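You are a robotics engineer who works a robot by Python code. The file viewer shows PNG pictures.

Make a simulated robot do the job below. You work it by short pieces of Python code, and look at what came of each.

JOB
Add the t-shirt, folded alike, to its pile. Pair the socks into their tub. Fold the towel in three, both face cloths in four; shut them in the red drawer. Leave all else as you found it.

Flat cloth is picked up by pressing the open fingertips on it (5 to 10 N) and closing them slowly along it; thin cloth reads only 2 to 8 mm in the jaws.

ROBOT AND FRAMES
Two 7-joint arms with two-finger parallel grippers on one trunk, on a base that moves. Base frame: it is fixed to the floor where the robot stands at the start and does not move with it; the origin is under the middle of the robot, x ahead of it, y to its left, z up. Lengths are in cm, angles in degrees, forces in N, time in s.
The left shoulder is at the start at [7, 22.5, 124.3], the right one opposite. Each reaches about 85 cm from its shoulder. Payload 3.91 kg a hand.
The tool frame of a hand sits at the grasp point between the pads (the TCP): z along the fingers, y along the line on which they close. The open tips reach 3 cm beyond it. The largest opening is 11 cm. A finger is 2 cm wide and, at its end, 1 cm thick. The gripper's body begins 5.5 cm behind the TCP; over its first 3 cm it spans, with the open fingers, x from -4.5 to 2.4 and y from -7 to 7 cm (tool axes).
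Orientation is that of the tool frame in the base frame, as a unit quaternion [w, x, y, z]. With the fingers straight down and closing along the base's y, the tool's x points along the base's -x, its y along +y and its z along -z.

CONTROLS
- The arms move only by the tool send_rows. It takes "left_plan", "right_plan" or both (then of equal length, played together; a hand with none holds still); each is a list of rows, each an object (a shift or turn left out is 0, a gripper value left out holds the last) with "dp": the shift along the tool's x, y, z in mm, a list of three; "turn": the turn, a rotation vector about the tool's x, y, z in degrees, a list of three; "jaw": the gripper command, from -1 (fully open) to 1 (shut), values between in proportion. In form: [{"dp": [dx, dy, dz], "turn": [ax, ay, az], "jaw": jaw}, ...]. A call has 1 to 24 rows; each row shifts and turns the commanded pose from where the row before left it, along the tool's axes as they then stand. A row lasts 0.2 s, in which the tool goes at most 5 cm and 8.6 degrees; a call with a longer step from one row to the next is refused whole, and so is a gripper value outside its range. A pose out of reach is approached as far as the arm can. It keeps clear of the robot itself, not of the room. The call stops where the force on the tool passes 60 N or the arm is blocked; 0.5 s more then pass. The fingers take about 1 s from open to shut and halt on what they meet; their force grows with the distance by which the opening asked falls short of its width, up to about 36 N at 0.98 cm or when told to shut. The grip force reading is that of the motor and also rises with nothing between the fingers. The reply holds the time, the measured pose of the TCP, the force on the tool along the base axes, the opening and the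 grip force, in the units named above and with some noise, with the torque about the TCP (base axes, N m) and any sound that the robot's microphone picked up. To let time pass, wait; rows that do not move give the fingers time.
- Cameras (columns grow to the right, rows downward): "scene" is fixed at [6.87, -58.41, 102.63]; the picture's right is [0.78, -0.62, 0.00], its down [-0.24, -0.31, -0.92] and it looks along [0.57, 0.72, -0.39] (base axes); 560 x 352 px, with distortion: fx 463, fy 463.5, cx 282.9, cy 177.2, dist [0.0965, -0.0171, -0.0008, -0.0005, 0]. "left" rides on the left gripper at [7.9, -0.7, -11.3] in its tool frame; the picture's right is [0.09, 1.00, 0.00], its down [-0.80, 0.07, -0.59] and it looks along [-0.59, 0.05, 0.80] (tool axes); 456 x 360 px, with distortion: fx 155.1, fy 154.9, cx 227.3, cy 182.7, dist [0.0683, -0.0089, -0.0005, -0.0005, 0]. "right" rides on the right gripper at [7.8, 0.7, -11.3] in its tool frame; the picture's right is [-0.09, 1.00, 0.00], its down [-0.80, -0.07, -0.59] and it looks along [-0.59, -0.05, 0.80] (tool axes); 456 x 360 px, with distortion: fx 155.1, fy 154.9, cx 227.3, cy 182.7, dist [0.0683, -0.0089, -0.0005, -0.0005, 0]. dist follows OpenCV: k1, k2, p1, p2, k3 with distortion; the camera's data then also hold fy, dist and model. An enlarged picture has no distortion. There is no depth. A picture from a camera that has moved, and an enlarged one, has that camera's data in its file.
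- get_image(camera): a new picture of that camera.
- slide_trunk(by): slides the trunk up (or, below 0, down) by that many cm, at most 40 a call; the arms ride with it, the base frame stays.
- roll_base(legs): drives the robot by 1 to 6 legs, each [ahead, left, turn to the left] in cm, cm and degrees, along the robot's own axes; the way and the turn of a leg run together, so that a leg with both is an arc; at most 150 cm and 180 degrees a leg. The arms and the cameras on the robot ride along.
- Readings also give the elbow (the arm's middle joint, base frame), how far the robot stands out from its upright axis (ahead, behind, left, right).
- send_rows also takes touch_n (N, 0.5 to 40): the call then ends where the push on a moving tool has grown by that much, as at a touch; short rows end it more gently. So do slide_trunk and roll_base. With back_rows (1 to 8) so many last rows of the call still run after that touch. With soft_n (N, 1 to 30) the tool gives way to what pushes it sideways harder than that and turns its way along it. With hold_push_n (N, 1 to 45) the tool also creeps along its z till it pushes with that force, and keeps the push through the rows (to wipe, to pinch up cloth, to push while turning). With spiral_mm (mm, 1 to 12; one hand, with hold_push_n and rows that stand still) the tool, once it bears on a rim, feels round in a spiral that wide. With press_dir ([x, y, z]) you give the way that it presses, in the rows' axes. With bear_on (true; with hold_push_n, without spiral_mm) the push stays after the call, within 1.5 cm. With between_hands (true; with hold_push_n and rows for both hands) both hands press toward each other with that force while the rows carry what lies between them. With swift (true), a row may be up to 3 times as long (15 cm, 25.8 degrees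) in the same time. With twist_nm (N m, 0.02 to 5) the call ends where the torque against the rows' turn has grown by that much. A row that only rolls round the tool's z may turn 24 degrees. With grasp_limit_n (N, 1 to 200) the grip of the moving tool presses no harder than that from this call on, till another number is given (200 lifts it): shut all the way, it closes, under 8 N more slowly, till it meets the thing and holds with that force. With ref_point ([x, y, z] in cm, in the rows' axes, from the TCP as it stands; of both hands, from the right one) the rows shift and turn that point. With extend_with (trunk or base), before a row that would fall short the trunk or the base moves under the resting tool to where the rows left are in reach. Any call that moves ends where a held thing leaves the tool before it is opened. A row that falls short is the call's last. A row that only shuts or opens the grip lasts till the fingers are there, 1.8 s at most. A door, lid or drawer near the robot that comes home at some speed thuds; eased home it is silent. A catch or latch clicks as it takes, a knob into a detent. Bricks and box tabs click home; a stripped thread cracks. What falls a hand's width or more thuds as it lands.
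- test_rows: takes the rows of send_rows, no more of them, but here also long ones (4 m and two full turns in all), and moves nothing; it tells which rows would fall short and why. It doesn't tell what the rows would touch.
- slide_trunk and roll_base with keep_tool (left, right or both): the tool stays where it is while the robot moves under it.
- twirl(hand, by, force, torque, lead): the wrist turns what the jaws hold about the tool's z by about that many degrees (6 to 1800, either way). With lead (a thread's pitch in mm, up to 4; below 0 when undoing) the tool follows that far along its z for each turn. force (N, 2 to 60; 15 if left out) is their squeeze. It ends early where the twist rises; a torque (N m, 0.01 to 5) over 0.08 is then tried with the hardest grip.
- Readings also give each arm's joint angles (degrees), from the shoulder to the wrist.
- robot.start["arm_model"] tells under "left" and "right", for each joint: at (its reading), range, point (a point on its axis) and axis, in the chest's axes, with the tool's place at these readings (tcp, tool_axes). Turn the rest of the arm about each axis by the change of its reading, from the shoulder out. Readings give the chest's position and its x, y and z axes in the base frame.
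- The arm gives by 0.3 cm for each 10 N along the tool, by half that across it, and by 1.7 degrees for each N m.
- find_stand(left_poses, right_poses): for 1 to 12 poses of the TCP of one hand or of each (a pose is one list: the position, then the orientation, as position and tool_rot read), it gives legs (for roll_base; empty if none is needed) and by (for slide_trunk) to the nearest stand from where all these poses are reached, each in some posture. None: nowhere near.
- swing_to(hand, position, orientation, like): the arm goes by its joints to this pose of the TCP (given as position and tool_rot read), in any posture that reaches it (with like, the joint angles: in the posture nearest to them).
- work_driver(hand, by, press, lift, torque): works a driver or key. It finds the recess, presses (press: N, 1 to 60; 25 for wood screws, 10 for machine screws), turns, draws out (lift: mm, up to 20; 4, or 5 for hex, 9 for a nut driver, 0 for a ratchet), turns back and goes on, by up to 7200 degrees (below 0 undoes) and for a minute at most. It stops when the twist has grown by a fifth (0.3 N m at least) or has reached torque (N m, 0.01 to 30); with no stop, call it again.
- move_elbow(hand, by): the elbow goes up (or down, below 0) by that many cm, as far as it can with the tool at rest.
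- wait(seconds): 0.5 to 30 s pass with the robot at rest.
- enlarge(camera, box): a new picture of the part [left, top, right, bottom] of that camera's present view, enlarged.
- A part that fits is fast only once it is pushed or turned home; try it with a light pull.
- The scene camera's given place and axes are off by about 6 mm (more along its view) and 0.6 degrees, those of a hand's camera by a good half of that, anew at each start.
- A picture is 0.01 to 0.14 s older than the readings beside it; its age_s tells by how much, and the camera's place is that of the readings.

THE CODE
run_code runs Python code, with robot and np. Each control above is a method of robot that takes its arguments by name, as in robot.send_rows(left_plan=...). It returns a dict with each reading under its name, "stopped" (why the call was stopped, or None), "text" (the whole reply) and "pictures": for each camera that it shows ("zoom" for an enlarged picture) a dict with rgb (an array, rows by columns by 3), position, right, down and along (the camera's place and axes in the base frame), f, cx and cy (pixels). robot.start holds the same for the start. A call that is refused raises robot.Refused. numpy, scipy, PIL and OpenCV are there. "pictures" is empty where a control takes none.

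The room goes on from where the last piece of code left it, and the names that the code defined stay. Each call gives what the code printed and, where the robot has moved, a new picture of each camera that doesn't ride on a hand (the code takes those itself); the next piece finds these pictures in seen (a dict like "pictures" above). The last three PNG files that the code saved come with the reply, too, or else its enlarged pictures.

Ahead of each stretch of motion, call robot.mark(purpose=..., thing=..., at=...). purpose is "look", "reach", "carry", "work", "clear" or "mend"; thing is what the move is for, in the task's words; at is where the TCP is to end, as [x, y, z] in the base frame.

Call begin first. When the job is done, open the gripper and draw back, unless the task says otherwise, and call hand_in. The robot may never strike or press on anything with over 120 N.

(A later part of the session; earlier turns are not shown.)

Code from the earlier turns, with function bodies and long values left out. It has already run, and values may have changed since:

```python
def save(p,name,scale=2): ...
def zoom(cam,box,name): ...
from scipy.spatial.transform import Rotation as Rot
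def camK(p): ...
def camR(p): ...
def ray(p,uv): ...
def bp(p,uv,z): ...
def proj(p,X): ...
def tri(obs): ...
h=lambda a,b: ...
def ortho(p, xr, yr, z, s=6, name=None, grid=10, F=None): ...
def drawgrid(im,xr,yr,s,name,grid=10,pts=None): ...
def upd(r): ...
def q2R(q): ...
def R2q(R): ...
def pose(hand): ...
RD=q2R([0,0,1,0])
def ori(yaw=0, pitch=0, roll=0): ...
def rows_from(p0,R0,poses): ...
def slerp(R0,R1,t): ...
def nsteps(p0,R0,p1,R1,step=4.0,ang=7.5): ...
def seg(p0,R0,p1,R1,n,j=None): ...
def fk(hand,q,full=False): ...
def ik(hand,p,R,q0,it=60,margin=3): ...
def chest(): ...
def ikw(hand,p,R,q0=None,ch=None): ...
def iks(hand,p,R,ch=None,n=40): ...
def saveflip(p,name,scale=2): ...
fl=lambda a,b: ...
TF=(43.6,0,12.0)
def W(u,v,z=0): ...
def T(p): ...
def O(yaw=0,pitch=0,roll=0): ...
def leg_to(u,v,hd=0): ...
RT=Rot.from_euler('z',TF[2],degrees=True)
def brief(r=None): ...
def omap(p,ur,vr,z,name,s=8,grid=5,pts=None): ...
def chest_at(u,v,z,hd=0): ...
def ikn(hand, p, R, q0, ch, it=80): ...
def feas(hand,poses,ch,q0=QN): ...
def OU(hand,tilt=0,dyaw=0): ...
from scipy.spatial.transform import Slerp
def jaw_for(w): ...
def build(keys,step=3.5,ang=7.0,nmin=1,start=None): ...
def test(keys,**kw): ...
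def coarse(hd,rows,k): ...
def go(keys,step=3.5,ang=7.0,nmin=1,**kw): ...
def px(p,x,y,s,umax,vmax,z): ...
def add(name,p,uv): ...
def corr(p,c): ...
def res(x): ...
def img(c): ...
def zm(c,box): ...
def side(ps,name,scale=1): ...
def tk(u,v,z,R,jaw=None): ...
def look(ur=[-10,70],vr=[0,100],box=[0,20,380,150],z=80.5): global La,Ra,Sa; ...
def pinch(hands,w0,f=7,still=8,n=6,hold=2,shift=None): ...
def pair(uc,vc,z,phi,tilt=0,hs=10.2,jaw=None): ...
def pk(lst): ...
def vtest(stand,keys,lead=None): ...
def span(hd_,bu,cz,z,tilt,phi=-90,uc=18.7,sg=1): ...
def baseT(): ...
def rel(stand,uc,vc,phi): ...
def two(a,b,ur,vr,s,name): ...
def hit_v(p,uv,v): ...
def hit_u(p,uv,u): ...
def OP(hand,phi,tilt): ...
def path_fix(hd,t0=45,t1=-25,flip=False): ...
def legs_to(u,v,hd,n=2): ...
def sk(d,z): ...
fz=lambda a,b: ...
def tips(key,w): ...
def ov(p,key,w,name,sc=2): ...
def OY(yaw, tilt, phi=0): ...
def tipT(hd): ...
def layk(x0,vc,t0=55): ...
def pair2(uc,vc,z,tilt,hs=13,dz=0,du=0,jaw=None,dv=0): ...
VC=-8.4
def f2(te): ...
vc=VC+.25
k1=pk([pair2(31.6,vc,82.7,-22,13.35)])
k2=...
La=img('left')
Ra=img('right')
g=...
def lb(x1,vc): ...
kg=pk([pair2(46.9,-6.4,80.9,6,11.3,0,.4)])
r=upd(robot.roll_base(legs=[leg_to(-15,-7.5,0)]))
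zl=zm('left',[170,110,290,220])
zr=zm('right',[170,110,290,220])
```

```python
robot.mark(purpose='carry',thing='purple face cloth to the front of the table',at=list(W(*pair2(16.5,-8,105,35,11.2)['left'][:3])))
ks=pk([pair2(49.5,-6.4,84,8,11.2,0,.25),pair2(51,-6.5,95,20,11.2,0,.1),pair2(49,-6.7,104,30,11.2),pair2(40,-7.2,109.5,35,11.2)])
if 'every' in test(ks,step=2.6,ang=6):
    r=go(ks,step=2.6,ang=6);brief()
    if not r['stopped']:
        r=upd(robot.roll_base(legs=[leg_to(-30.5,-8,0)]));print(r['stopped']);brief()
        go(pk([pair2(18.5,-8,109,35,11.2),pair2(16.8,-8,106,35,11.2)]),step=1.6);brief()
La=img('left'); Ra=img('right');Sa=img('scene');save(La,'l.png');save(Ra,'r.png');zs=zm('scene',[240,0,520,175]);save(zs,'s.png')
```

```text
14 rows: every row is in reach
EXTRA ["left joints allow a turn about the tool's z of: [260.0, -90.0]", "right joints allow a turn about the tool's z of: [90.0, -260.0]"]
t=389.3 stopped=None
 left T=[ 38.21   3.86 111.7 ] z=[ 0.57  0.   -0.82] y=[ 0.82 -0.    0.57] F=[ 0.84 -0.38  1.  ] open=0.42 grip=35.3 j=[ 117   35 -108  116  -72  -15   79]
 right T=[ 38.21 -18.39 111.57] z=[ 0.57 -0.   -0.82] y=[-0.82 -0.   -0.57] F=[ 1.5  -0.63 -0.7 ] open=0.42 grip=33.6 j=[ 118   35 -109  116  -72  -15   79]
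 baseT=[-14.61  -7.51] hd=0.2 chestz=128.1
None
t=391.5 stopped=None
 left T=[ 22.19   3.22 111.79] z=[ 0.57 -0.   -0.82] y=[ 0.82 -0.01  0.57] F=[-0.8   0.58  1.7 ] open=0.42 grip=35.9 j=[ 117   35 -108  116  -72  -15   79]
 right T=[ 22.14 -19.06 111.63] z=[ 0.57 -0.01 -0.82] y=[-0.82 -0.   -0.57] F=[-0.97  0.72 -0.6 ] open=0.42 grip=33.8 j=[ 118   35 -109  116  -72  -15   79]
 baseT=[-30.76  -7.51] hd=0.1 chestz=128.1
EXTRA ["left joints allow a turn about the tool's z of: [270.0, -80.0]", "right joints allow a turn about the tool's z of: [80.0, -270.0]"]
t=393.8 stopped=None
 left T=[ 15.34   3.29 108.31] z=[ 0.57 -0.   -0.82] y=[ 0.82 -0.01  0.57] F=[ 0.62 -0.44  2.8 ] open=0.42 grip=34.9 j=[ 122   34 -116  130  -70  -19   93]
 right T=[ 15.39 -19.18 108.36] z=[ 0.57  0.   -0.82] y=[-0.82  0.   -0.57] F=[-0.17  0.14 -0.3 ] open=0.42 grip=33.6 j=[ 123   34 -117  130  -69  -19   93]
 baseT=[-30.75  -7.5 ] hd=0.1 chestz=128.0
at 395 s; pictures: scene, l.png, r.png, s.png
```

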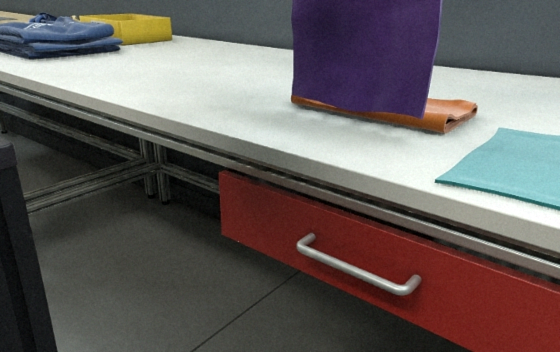

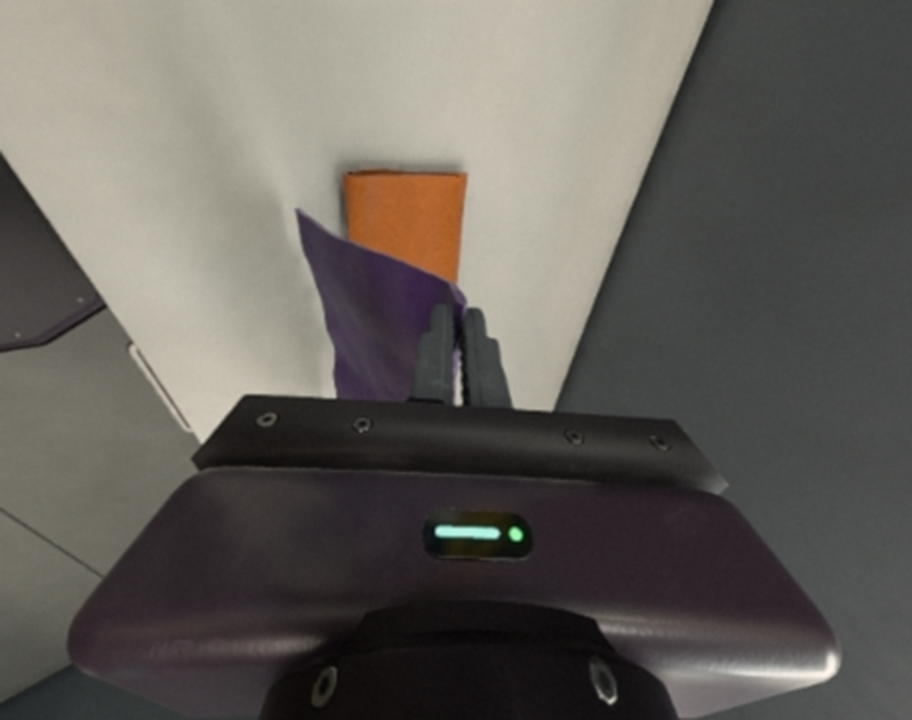

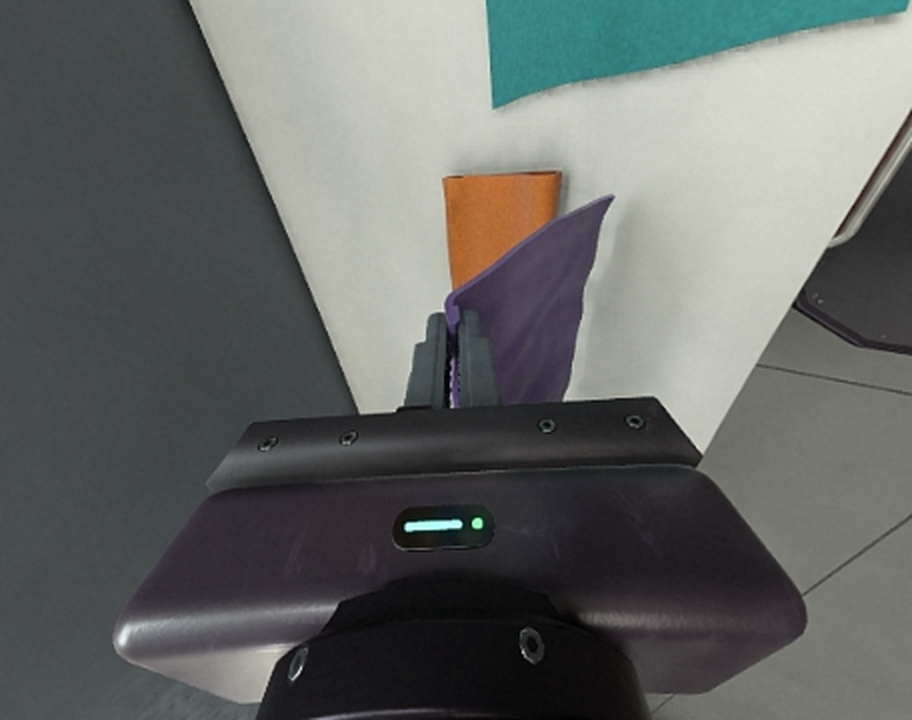

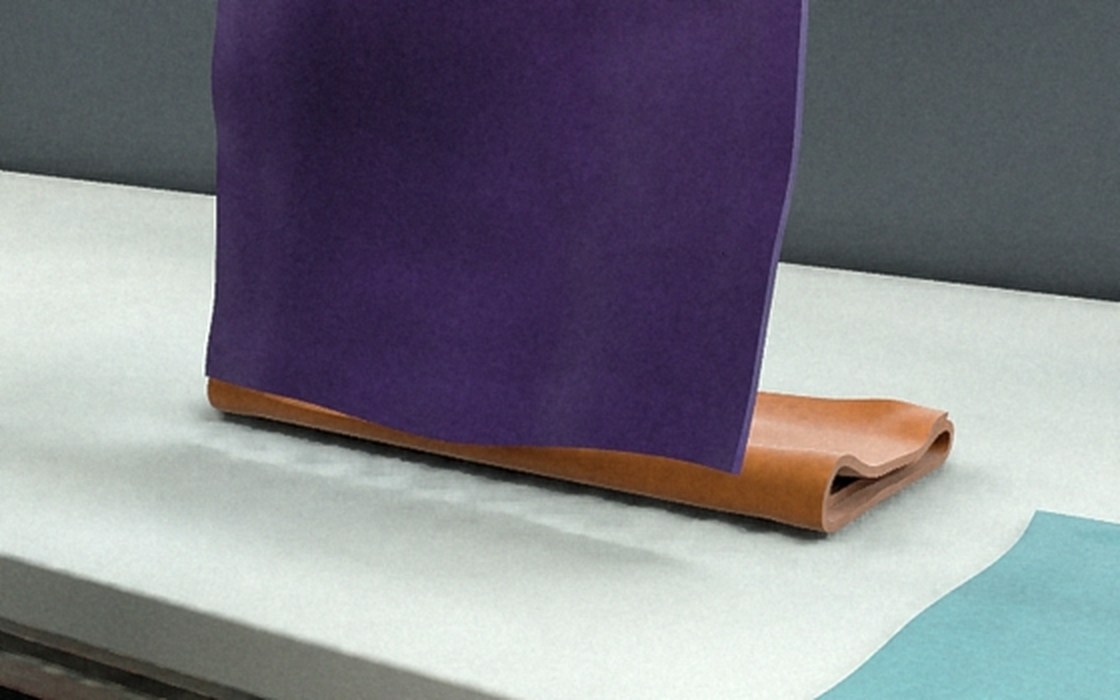

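```python
X,e=tri([(La,h(297,209)),(zs,h(206,375))]);print('L',T(X),e)
X,e=tri([(Ra,h(613,195)),(zs,h(736,473))]);print('R',T(X),e)
print(tipT('left'),tipT('right'))
```

```text
L [15.65  3.54 83.04] [4.5, 7.4]
R [ 15.17 -21.84  83.61] [2.1, 4.8]
[ 17.05   3.29 105.84] [ 17.11 -19.17 105.9 ]
at 395 s; pictures: none, as the robot has not moved
```

```python
vc=-8
ks=pk([pair2(17.8,vc,102.5,35,11.2,-.25),pair2(13,vc,101.9,33,11.2,-.25),pair2(9,vc,100.4,28,11.2,-.25),pair2(5,vc,95.5,22,11.2,-.25),pair2(1,vc,90.6,14,11.2,-.25),pair2(-1.3,vc,88.3,8,11.2,-.25)])
robot.mark(purpose='work',thing='purple face cloth: lay the far half flat',at=list(W(*ks['left'][-1][:3])))
if 'every' in test(ks,step=1.8,ang=5):
    go(ks,step=1.8,ang=5);brief()
La=img('left'); Ra=img('right');zs=zm('scene',[200,20,480,195]);save(zs,'s.png');side([La,Ra],'a.png',1.4)
two(ortho(La,[-5,30],[-28,12],80.5,15,F=TF),ortho(Ra,[-5,30],[-28,12],80.5,15,F=TF),[-5,30],[-28,12],15,'b.png')
```

```text
16 rows: every row is in reach
EXTRA ["left joints allow a turn about the tool's z of: [280.0, -70.0]", "right joints allow a turn about the tool's z of: [70.0, -280.0]"]
t=399.2 stopped=None
 left T=[-1.63  3.04 91.45] z=[ 0.14 -0.   -0.99] y=[0.99 0.01 0.14] F=[0.89 0.32 0.9 ] open=0.42 grip=35.0 j=[ 100   26 -126  135  -62  -23  103]
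 right T=[ -1.77 -19.29  91.03] z=[ 0.14 -0.   -0.99] y=[-0.99 -0.   -0.14] F=[ 1.7  -0.67  0.1 ] open=0.42 grip=33.9 j=[ 100   27 -127  135  -61  -23  101]
 baseT=[-30.75  -7.5 ] hd=0.1 chestz=128.0
at 399 s; pictures: scene, s.png, a.png, b.png
```

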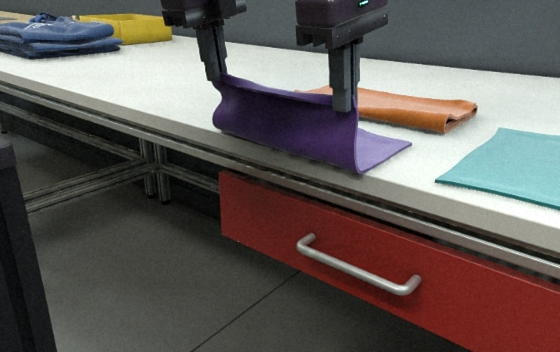

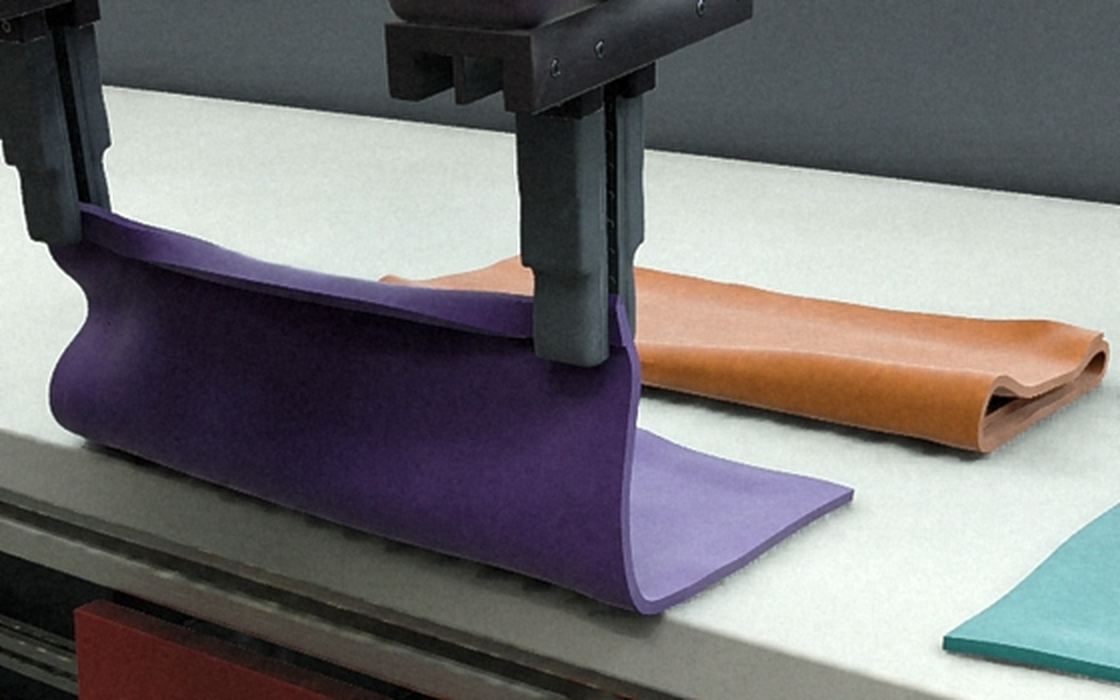

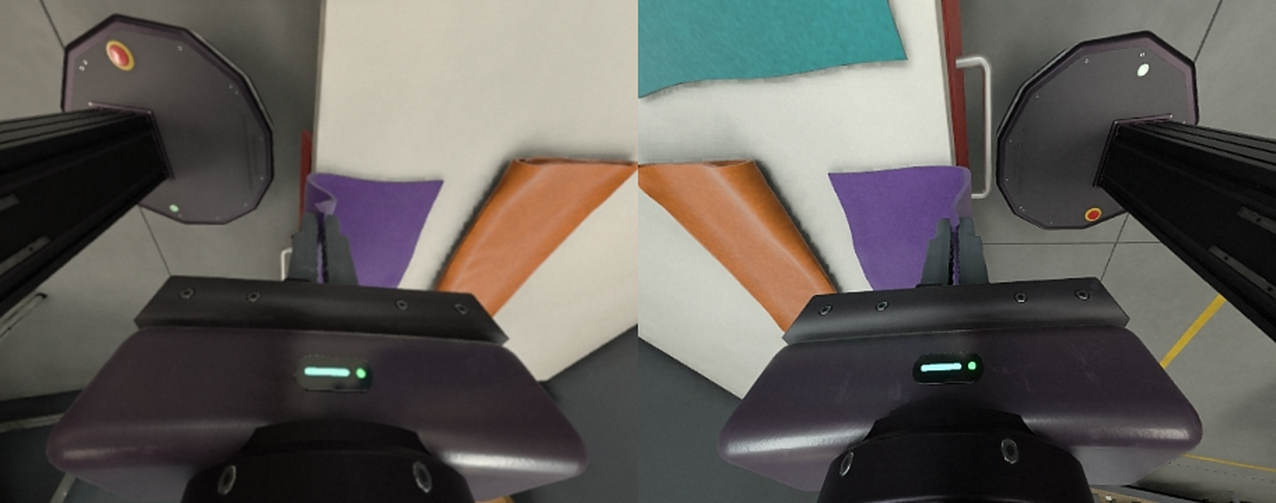

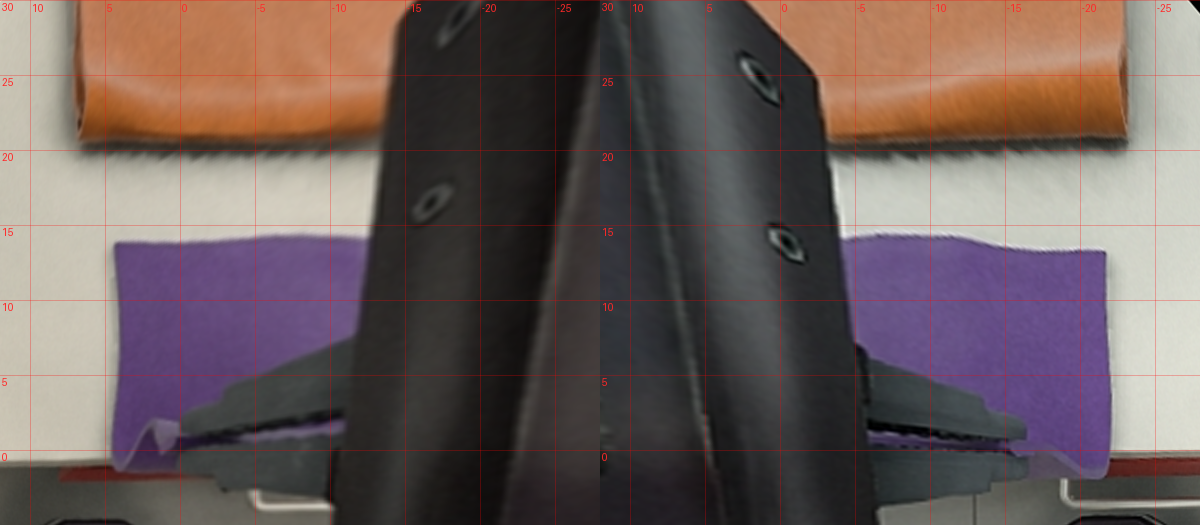

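```python
vc=-8.55
ks=pk([pair2(3,-8.3,88.8,-4,11.2,-.15,.1),pair2(7.5,-8.45,86.3,-17,11.2,0,.2),pair2(10.3,vc,83.6,-27,11.2,0,.3),pair2(11.4,vc,82.3,-32,11.2,0,.3)])
robot.mark(purpose='work',thing='purple face cloth: fold in half',at=list(W(*ks['left'][-1][:3])))
if 'every' in test(ks,step=1.6,ang=4.5):
    go(ks,step=1.6,ang=4.5);brief()
La=img('left'); Ra=img('right');zs=zm('scene',[230,50,450,188]);save(zs,'s.png');side([zm('left',[140,100,320,230]),zm('right',[140,100,320,230])],'a.png',1.4)
two(ortho(La,[-5,25],[-28,12],80.7,15,F=TF),ortho(Ra,[-5,25],[-28,12],80.7,15,F=TF),[-5,25],[-28,12],15,'b.png')
```

```text
11 rows: every row is in reach
EXTRA ["left joints allow a turn about the tool's z of: [240.0, -130.0]", "right joints allow a turn about the tool's z of: [130.0, -230.0]"]
t=402.1 stopped=None
 left T=[13.32  2.6  84.81] z=[-0.53  0.   -0.85] y=[ 0.85 -0.   -0.53] F=[1.4  0.83 0.7 ] open=0.42 grip=35.0 j=[  88    5 -134   62  -67   44   55]
 right T=[ 12.81 -19.68  84.83] z=[-0.53 -0.   -0.85] y=[-0.85  0.    0.53] F=[-2.15 -2.92  0.1 ] open=0.42 grip=33.9 j=[  87    8 -131   64  -69   41   53]
 baseT=[-30.74  -7.5 ] hd=0.1 chestz=128.1
at 402 s; pictures: scene, s.png, a.png, b.png
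```

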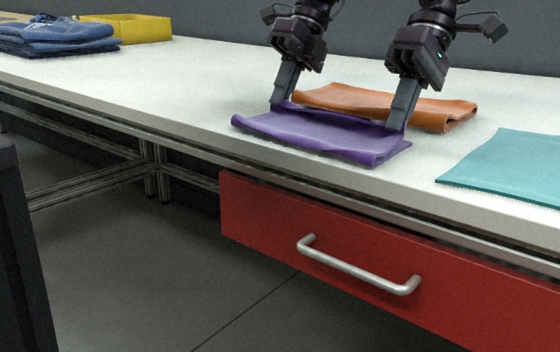

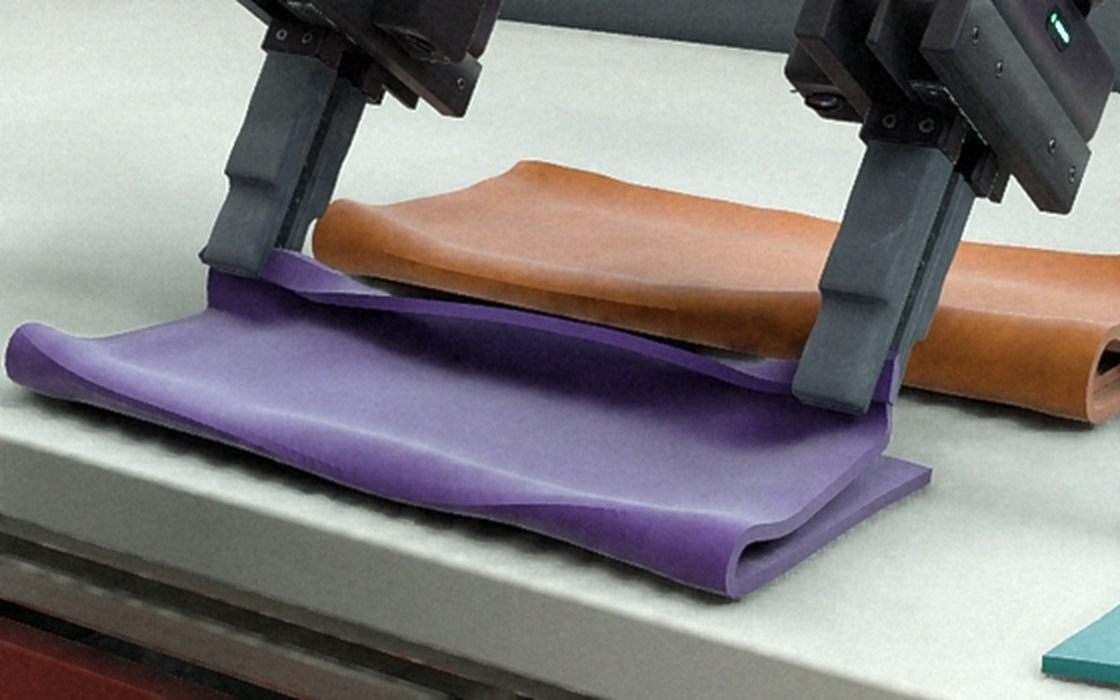

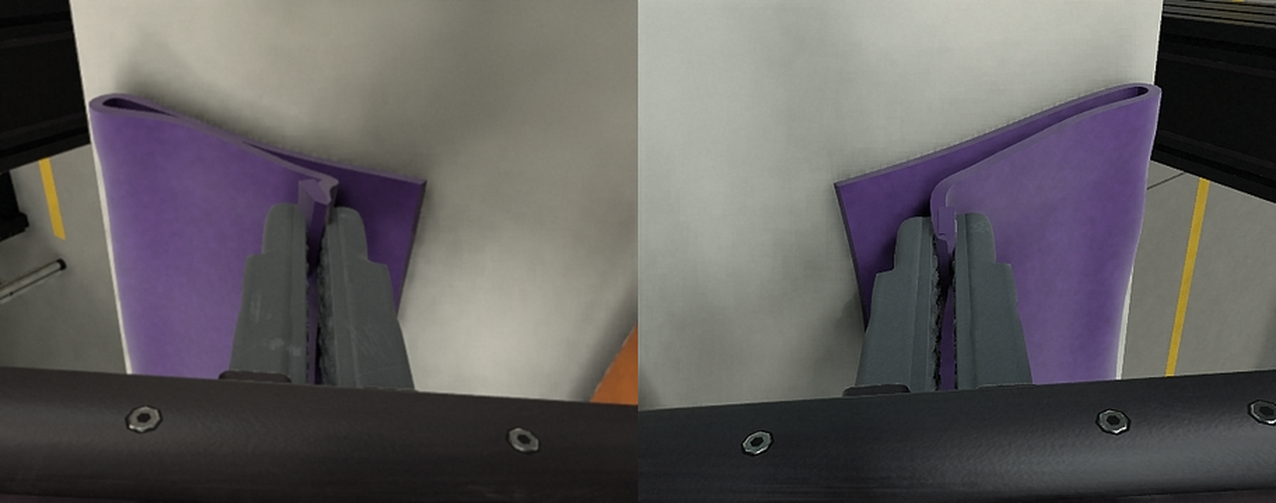

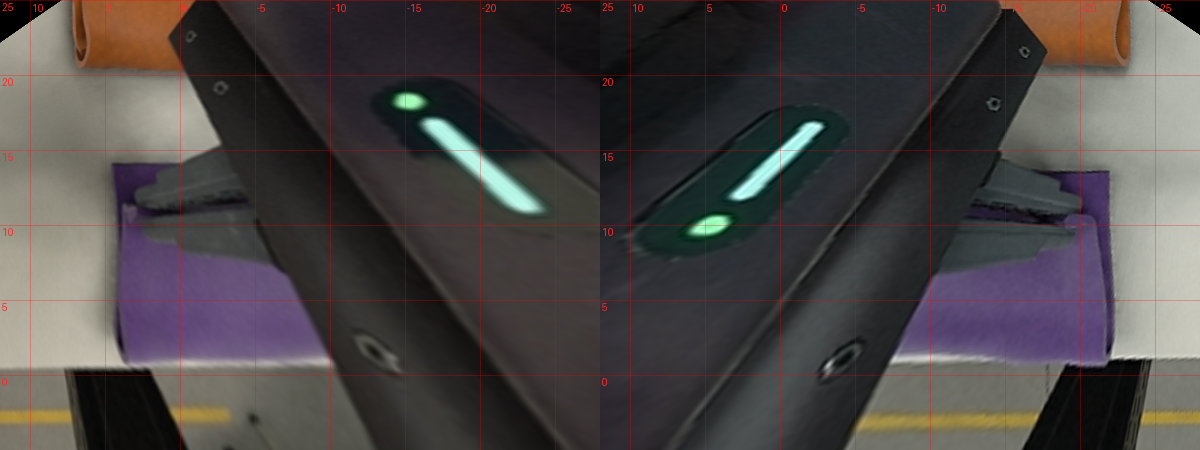

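```python
def OV(lean,cam='far',fwd=0): # closing along v; lean>0: fingers point to +v
    return RT*Rot.from_euler('x',lean,degrees=True)*Rot.from_euler('y',-fwd,degrees=True)*Rot.from_euler('z',180 if cam=='far' else 0,degrees=True)*RD
print(RT.inv().apply(OV(8).apply([0,0,1])),RT.inv().apply(OV(8).apply([1,0,0])))
rel={'left':[tk(14.7,2.65,83.7,OU('left',-20),jaw_for(2.6))],'right':[tk(14.1,-19.75,83.7,OU('right',-20),jaw_for(2.6))]}
for cam in('far','near'):
    ks={'left':rel['left']+[tk(13,-3,89,slerp(OU('left',-20),OV(8,cam),.4) if False else Slerp([0,1],Rot.concatenate([OU('left',-20),OV(8,cam)]))(.4)),tk(8,-20,88,OV(8,cam)),tk(8,-20,80.3,OV(8,cam)),tk(8,-9,89,OV(-8,cam)),tk(8,2,83,OV(-30,cam))],
        'right':rel['right']+[tk(13,-29,90,OU('right',-5)),tk(8,-45,92,OU('right',6)),tk(8,-45,92,OU('right',6)),tk(8,-45,92,OU('right',6)),tk(8,-45,92,OU('right',6))]}
    print(cam);test(ks,step=4,ang=8)
```

```text
[-0.    0.14 -0.99] [ 1. -0. -0.]
far
24 rows: left hand would fall short: row 15 (row 15: the arm would meet the robot's body; short by 1.1 cm and 0.0 degrees; another posture of the arm reaches the last pose; with extend_with the robot looks for a place from which the rows are in reach)
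near
rows 25 -> coarse test
25 rows: every row is in reach
at 402 s; pictures: scene
```

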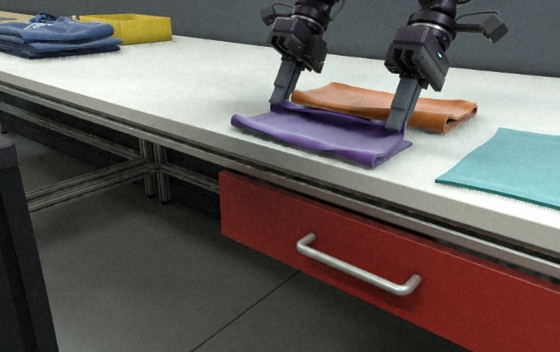

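```python
robot.mark(purpose='clear',thing='purple face cloth',at=list(W(*rel['left'][0][:3])))
go(pk([pair2(11.6,vc,82.7,-30,11.2,0,.3,jaw_for(2.0))]),nmin=3)
go({'left':rel['left'],'right':rel['right']},step=1.6,ang=6)
robot.mark(purpose='reach',thing='right end of the purple face cloth',at=list(W(*tk(8,-20,86,OV(8,'near'))[:3])))
mid=Slerp([0,1],Rot.concatenate([OU('left',-20),OV(8,'near')]))(.35)
ks={'left':[tk(13.5,-2,89,mid,jaw_for(4)),tk(8.3,-19.5,87,OV(8,'near'),jaw_for(5))],'right':[tk(13,-29,90,OU('right',-5),jaw_for(4)),tk(8,-45,92,OU('right',6),jaw_for(4.4))]}
go(ks,step=3,ang=8);brief()
La=img('left');zs=zm('scene',[230,50,450,188]);save(zs,'s.png');save(La,'l.png')
omap(La,[-5,25],[-30,12],81,'b.png',s=20)
```

```text
EXTRA ["left joints allow a turn about the tool's z of: [240.0, -120.0]", "right joints allow a turn about the tool's z of: [120.0, -240.0]"]
EXTRA ["left joints allow a turn about the tool's z of: [240.0, -120.0]", "right joints allow a turn about the tool's z of: [120.0, -240.0]"]
EXTRA ['left hand out of reach, approached as far as the arm can: row 12 (row 12: joint 5, 7 at its end (1 is at the shoulder); short by 0.5 cm and 1.0 degrees)', "left joints allow a turn about the tool's z of: [130.0, 0.0]", "right joints allow a turn about the tool's z of: [140.0, -200.0]"]
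t=408.0 stopped=None
 left T=[  8.48 -19.49  89.99] z=[-0.    0.14 -0.99] y=[0.02 0.99 0.14] F=[ 0.21 -0.45 -0.1 ] open=4.84 grip=0.0 j=[  81  -16 -104   67  -84   -5  173]
 right T=[  7.49 -45.07  95.  ] z=[ 0.11 -0.   -0.99] y=[-0.99  0.   -0.11] F=[-2.13  0.56 -0.8 ] open=4.22 grip=0.0 j=[ 109   84 -124  119  -70   -9   33]
 baseT=[-30.75  -7.51] hd=0.1 chestz=128.1
at 408 s; pictures: scene, s.png, l.png, b.png
```

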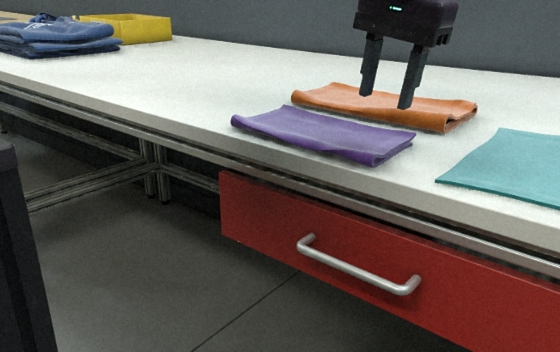

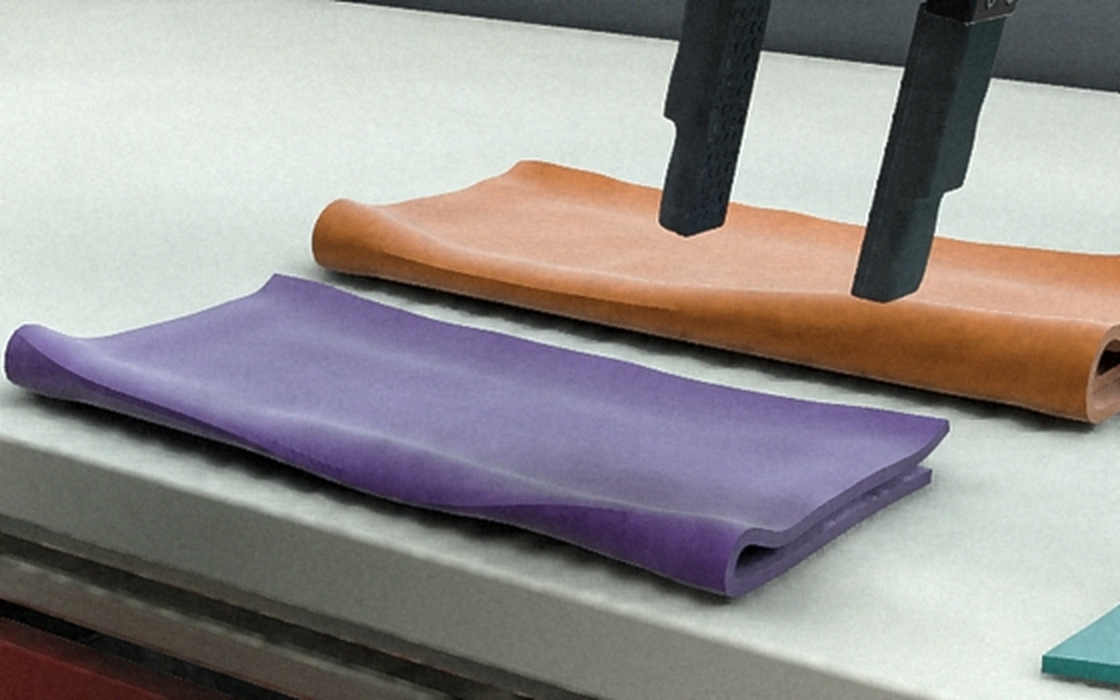

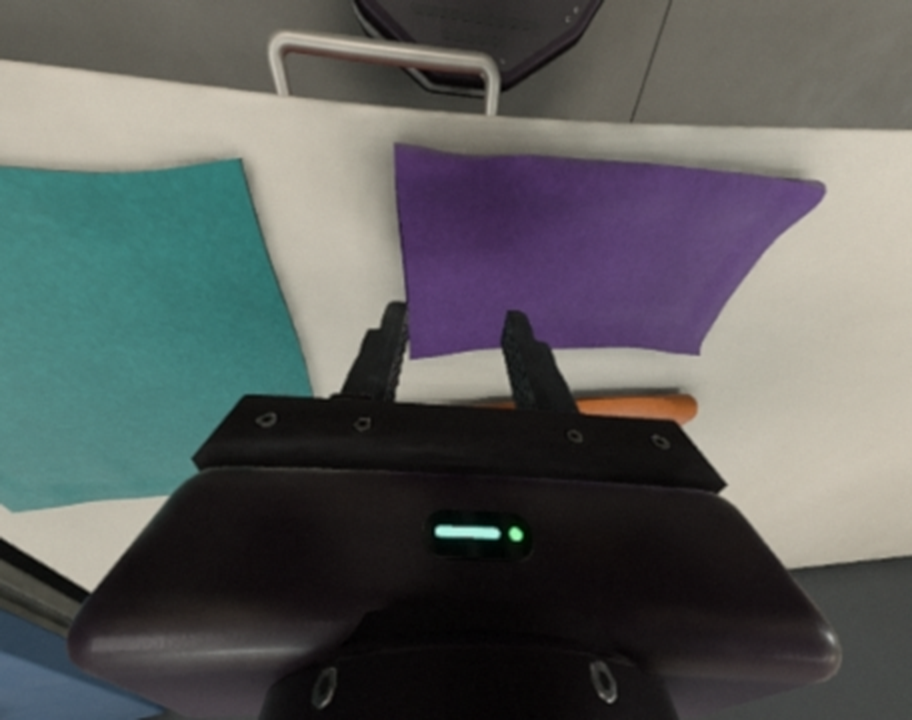

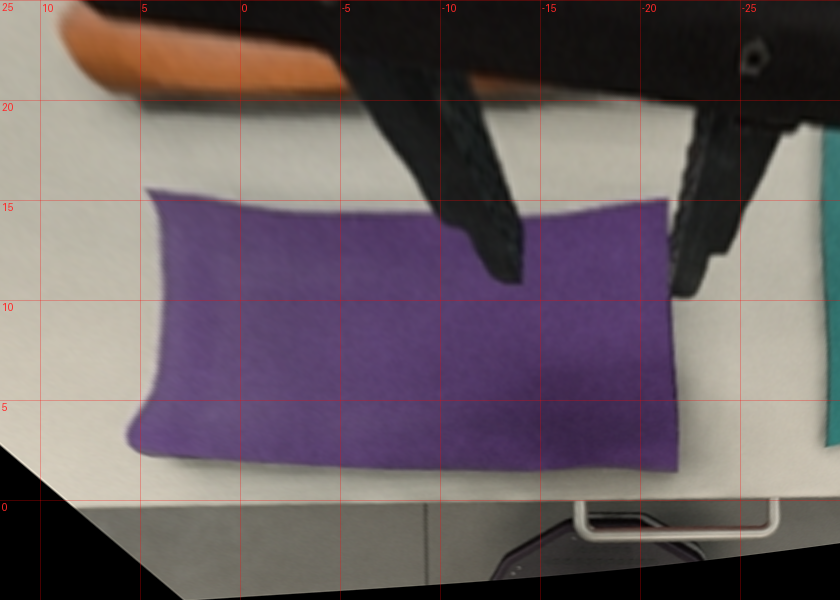

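```python
R8=RT*Rot.from_euler('z',-1.5,degrees=True)*RT.inv()*OV(8,'near')
robot.mark(purpose='reach',thing='right end of the purple face cloth',at=list(W(*tk(8.2,-20.2,80.5,R8)[:3])))
if 'every' in test({'left':[tk(8.2,-20.2,83.5,R8),tk(8.2,-20.2,80.2,R8),tk(8.2,-18,80.2,R8)]},step=1.7):
    go({'left':[tk(8.2,-20.25,83.5,R8),tk(8.2,-20.25,81.0,R8)]},step=1.7)
    r=upd(robot.send_rows(left_plan=[{'dp':[0,0,0]}]*4,hold_push_n=8));brief();print(tipT('left'))
save(zm('left',[140,70,320,220]),'l.png');save(zm('scene',[330,110,430,173]),'s.png')
```

```text
6 rows: left hand would fall short: row 4 (row 4: the arm would meet the robot's body; short by 0.8 cm and 0.0 degrees; another posture of the arm reaches the last pose; with extend_with the robot looks for a place from which the rows are in reach)
at 408 s; pictures: scene, l.png, s.png
```

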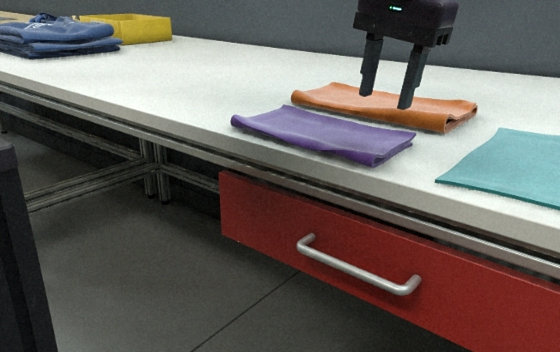

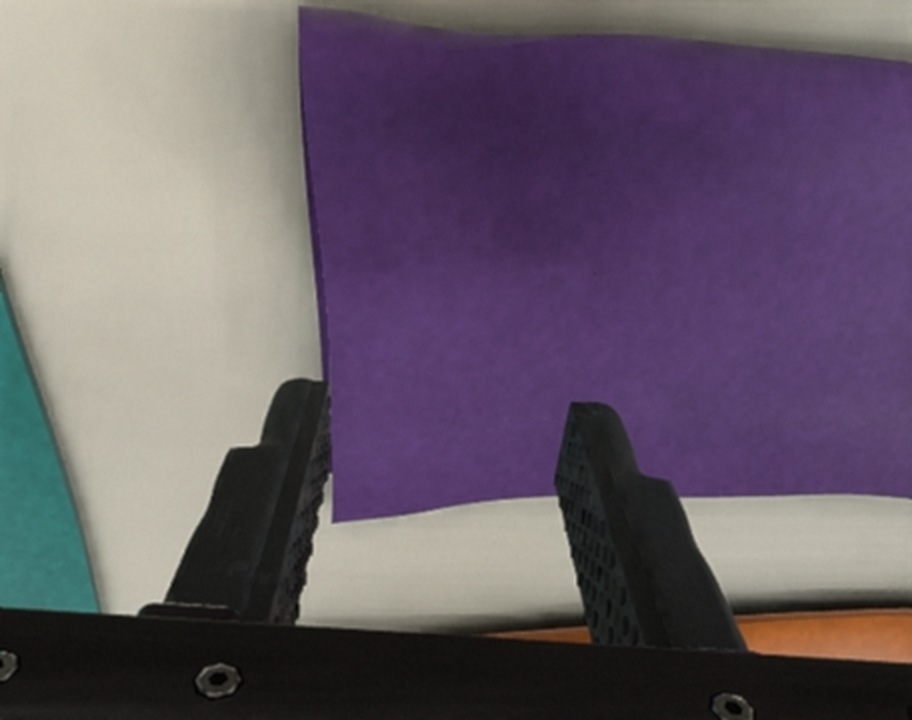

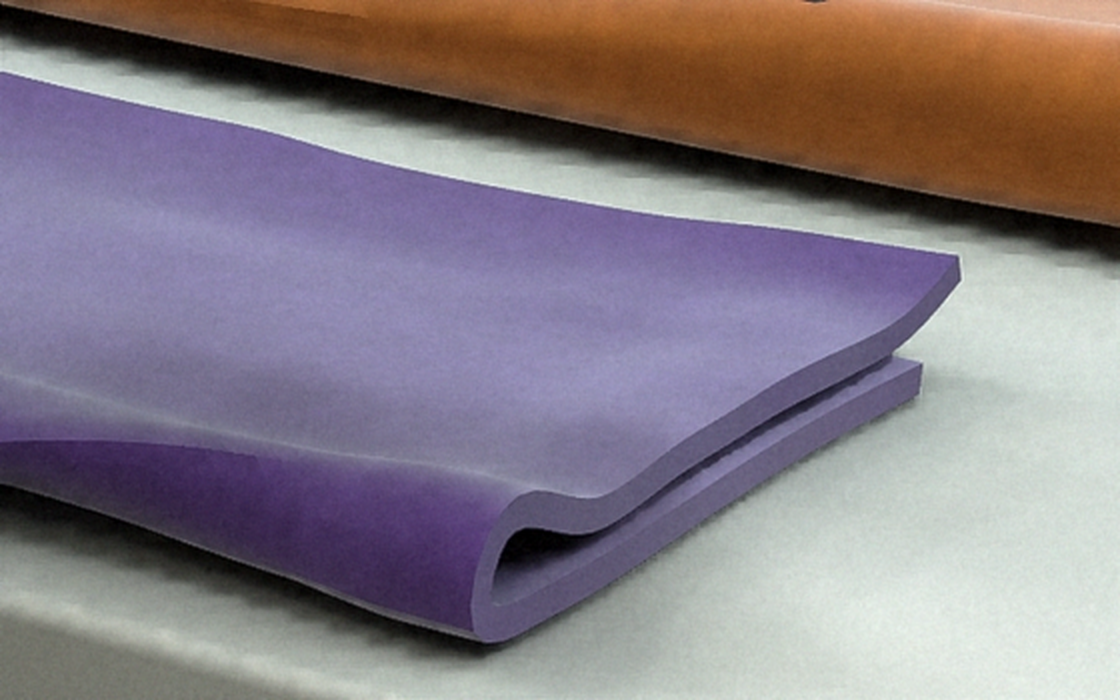

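```python
r=upd(robot.slide_trunk(by=-4));print(r['stopped'],tipT('left'))
if 'every' in test({'left':[tk(8.2,-20.2,80.2,R8),tk(8.2,-18,80.2,R8)]},step=1.7):
    go({'left':[tk(8.2,-20.25,81.0,R8)]},step=1.2)
    r=upd(robot.send_rows(left_plan=[{'dp':[0,0,0]}]*4,hold_push_n=8));brief();print(tipT('left'))
save(zm('left',[140,70,320,220]),'l.png');save(zm('scene',[330,110,430,173]),'s.png')
```

```text
None [  8.49 -19.02  83.11]
4 rows: every row is in reach
EXTRA ["left joints allow a turn about the tool's z of: [60.0, 0.0]"]
t=412.0 stopped=None
 left T=[  8.33 -20.55  83.41] z=[ 0.    0.13 -0.99] y=[0.02 0.99 0.13] F=[2.46 0.5  2.8 ] open=4.84 grip=0.1 j=[  78  -19 -106   62  -81   -5  171]
 right T=[  7.54 -45.09  90.96] z=[ 0.11 -0.   -0.99] y=[-0.99  0.   -0.11] F=[-1.79 -1.67  0.3 ] open=4.22 grip=0.0 j=[ 110   84 -125  119  -71   -9   33]
 baseT=[-30.75  -7.5 ] hd=0.1 chestz=124.0
[  8.33 -20.15  80.44]
at 412 s; pictures: scene, l.png, s.png
```

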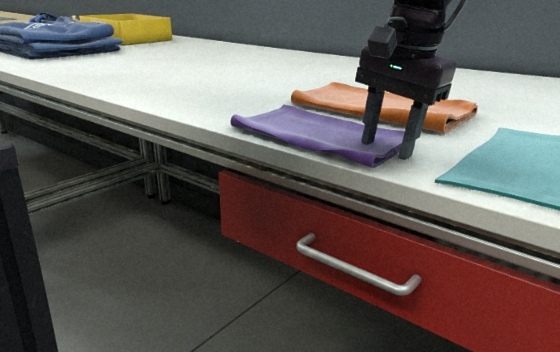

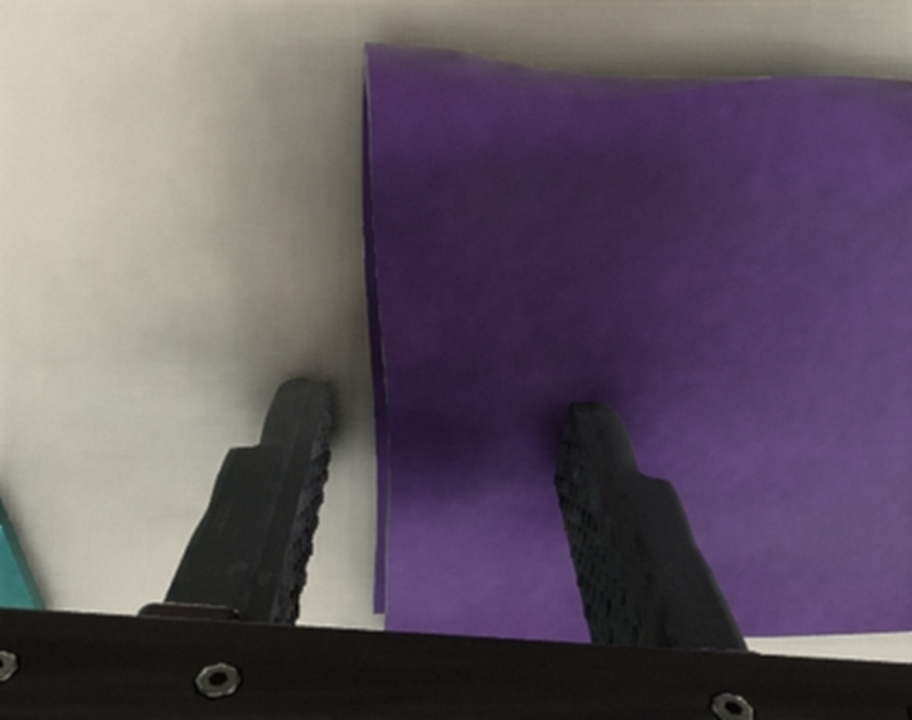

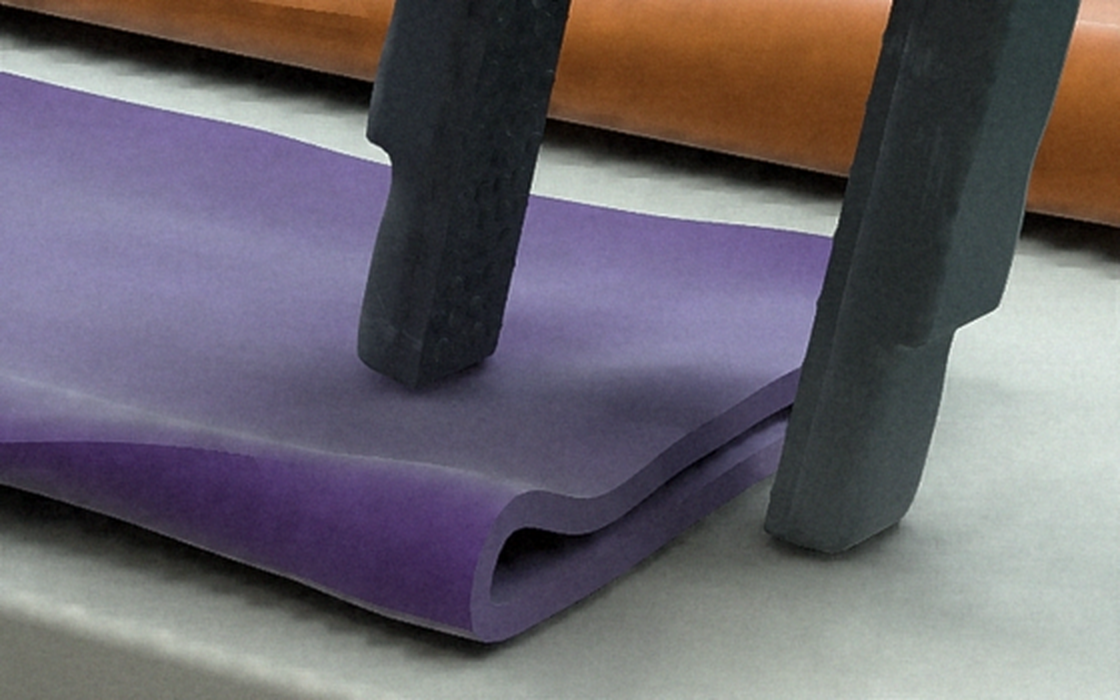

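```python
pinch(['left'],4.85,f=8,still=2,n=8,shift={'left':(0,1.9)});print(tipT('left'))
save(zm('left',[140,70,320,220]),'l.png');save(zm('scene',[330,110,430,173]),'s.png')
```

```text
[]
t=415.2 stopped=None
 left T=[  8.28 -18.69  83.82] z=[ 0.    0.14 -0.99] y=[0.03 0.99 0.14] F=[ 0.16 -1.67 10.2 ] open=0.79 grip=21.4 j=[  79  -15 -105   68  -82   -6  172]
 right T=[  7.53 -45.07  90.96] z=[ 0.11 -0.   -0.99] y=[-0.99  0.   -0.11] F=[-2.12 -1.8   0.2 ] open=4.22 grip=0.2 j=[ 110   84 -125  119  -70   -9   33]
 baseT=[-30.75  -7.5 ] hd=0.1 chestz=124.0
[  8.29 -18.27  80.85]
at 415 s; pictures: scene, l.png, s.png
```

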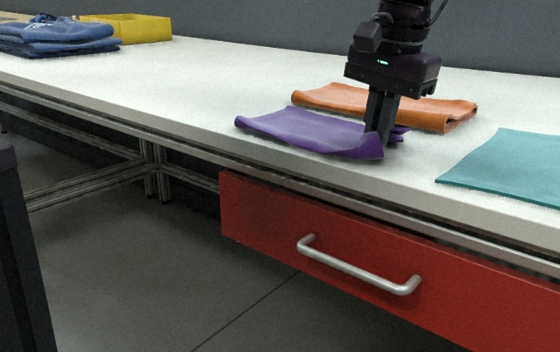

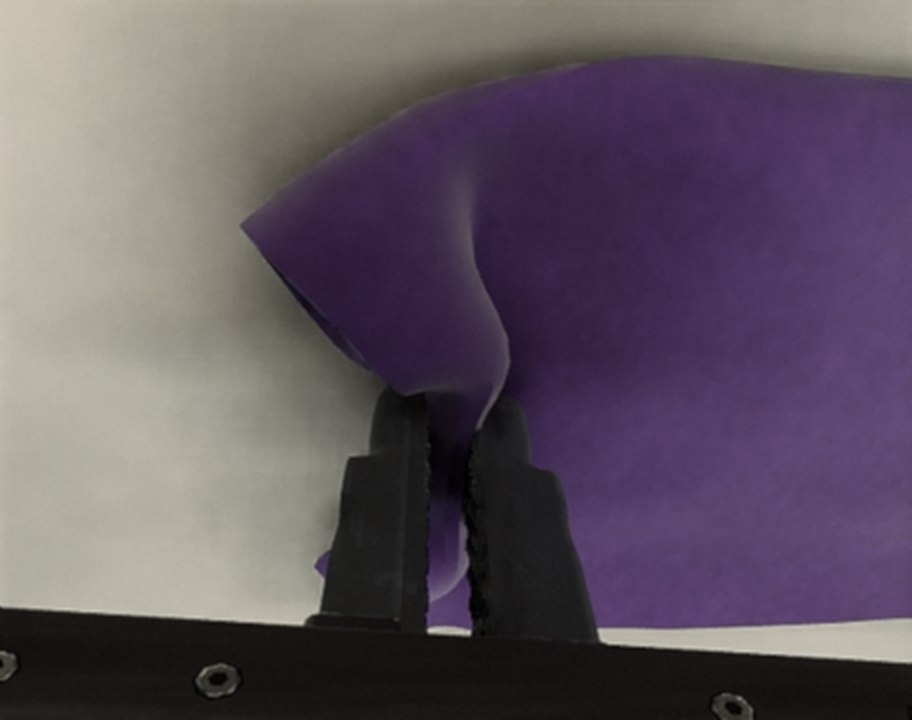

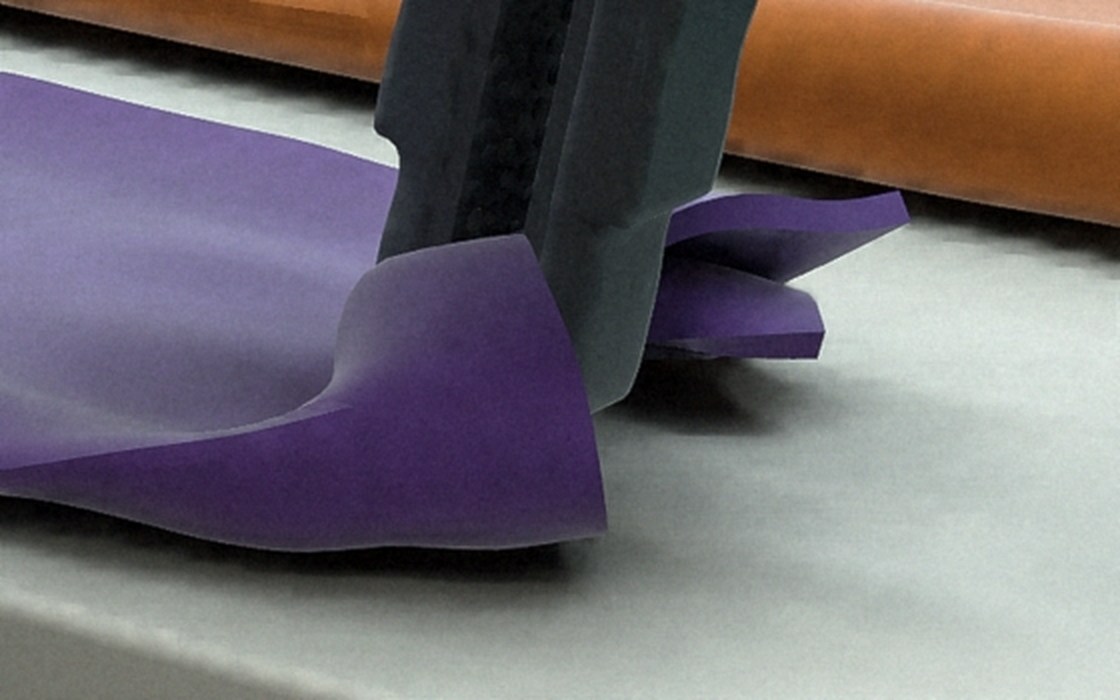

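```python
def RV(lean,dy=-1.5): return RT*Rot.from_euler('z',dy,degrees=True)*RT.inv()*OV(lean,'near')
ks={'left':[tk(8.3,-16.9,84.5,RV(5)),tk(8.35,-13.2,88.3,RV(0)),tk(8.4,-8.2,89.8,RV(-8,-1)),tk(8.45,-3.2,88.2,RV(-18,0)),tk(8.5,0.2,85.2,RV(-28,0)),tk(8.5,1.5,83.3,RV(-33,0))]}
robot.mark(purpose='work',thing='purple face cloth: fold in four',at=list(W(*ks['left'][-1][:3])))
if 'every' in test(ks,step=1.9,ang=5):
    go(ks,step=1.9,ang=5);brief()
La=img('left');save(zm('left',[100,40,360,220]),'l.png');save(zm('scene',[225,70,375,165]),'s.png');omap(La,[-5,25],[-20,12],81,'b.png',s=20)
```

```text
15 rows: left hand would fall short: row 2, 3, 5 (row 2: joint 5, 7 at its end (1 is at the shoulder); short by 1.1 cm and 1.0 degrees; another posture of the arm reaches the last pose; with extend_with the robot looks for a place from which the rows are in reach)
at 415 s; pictures: scene, l.png, s.png, b.png
```

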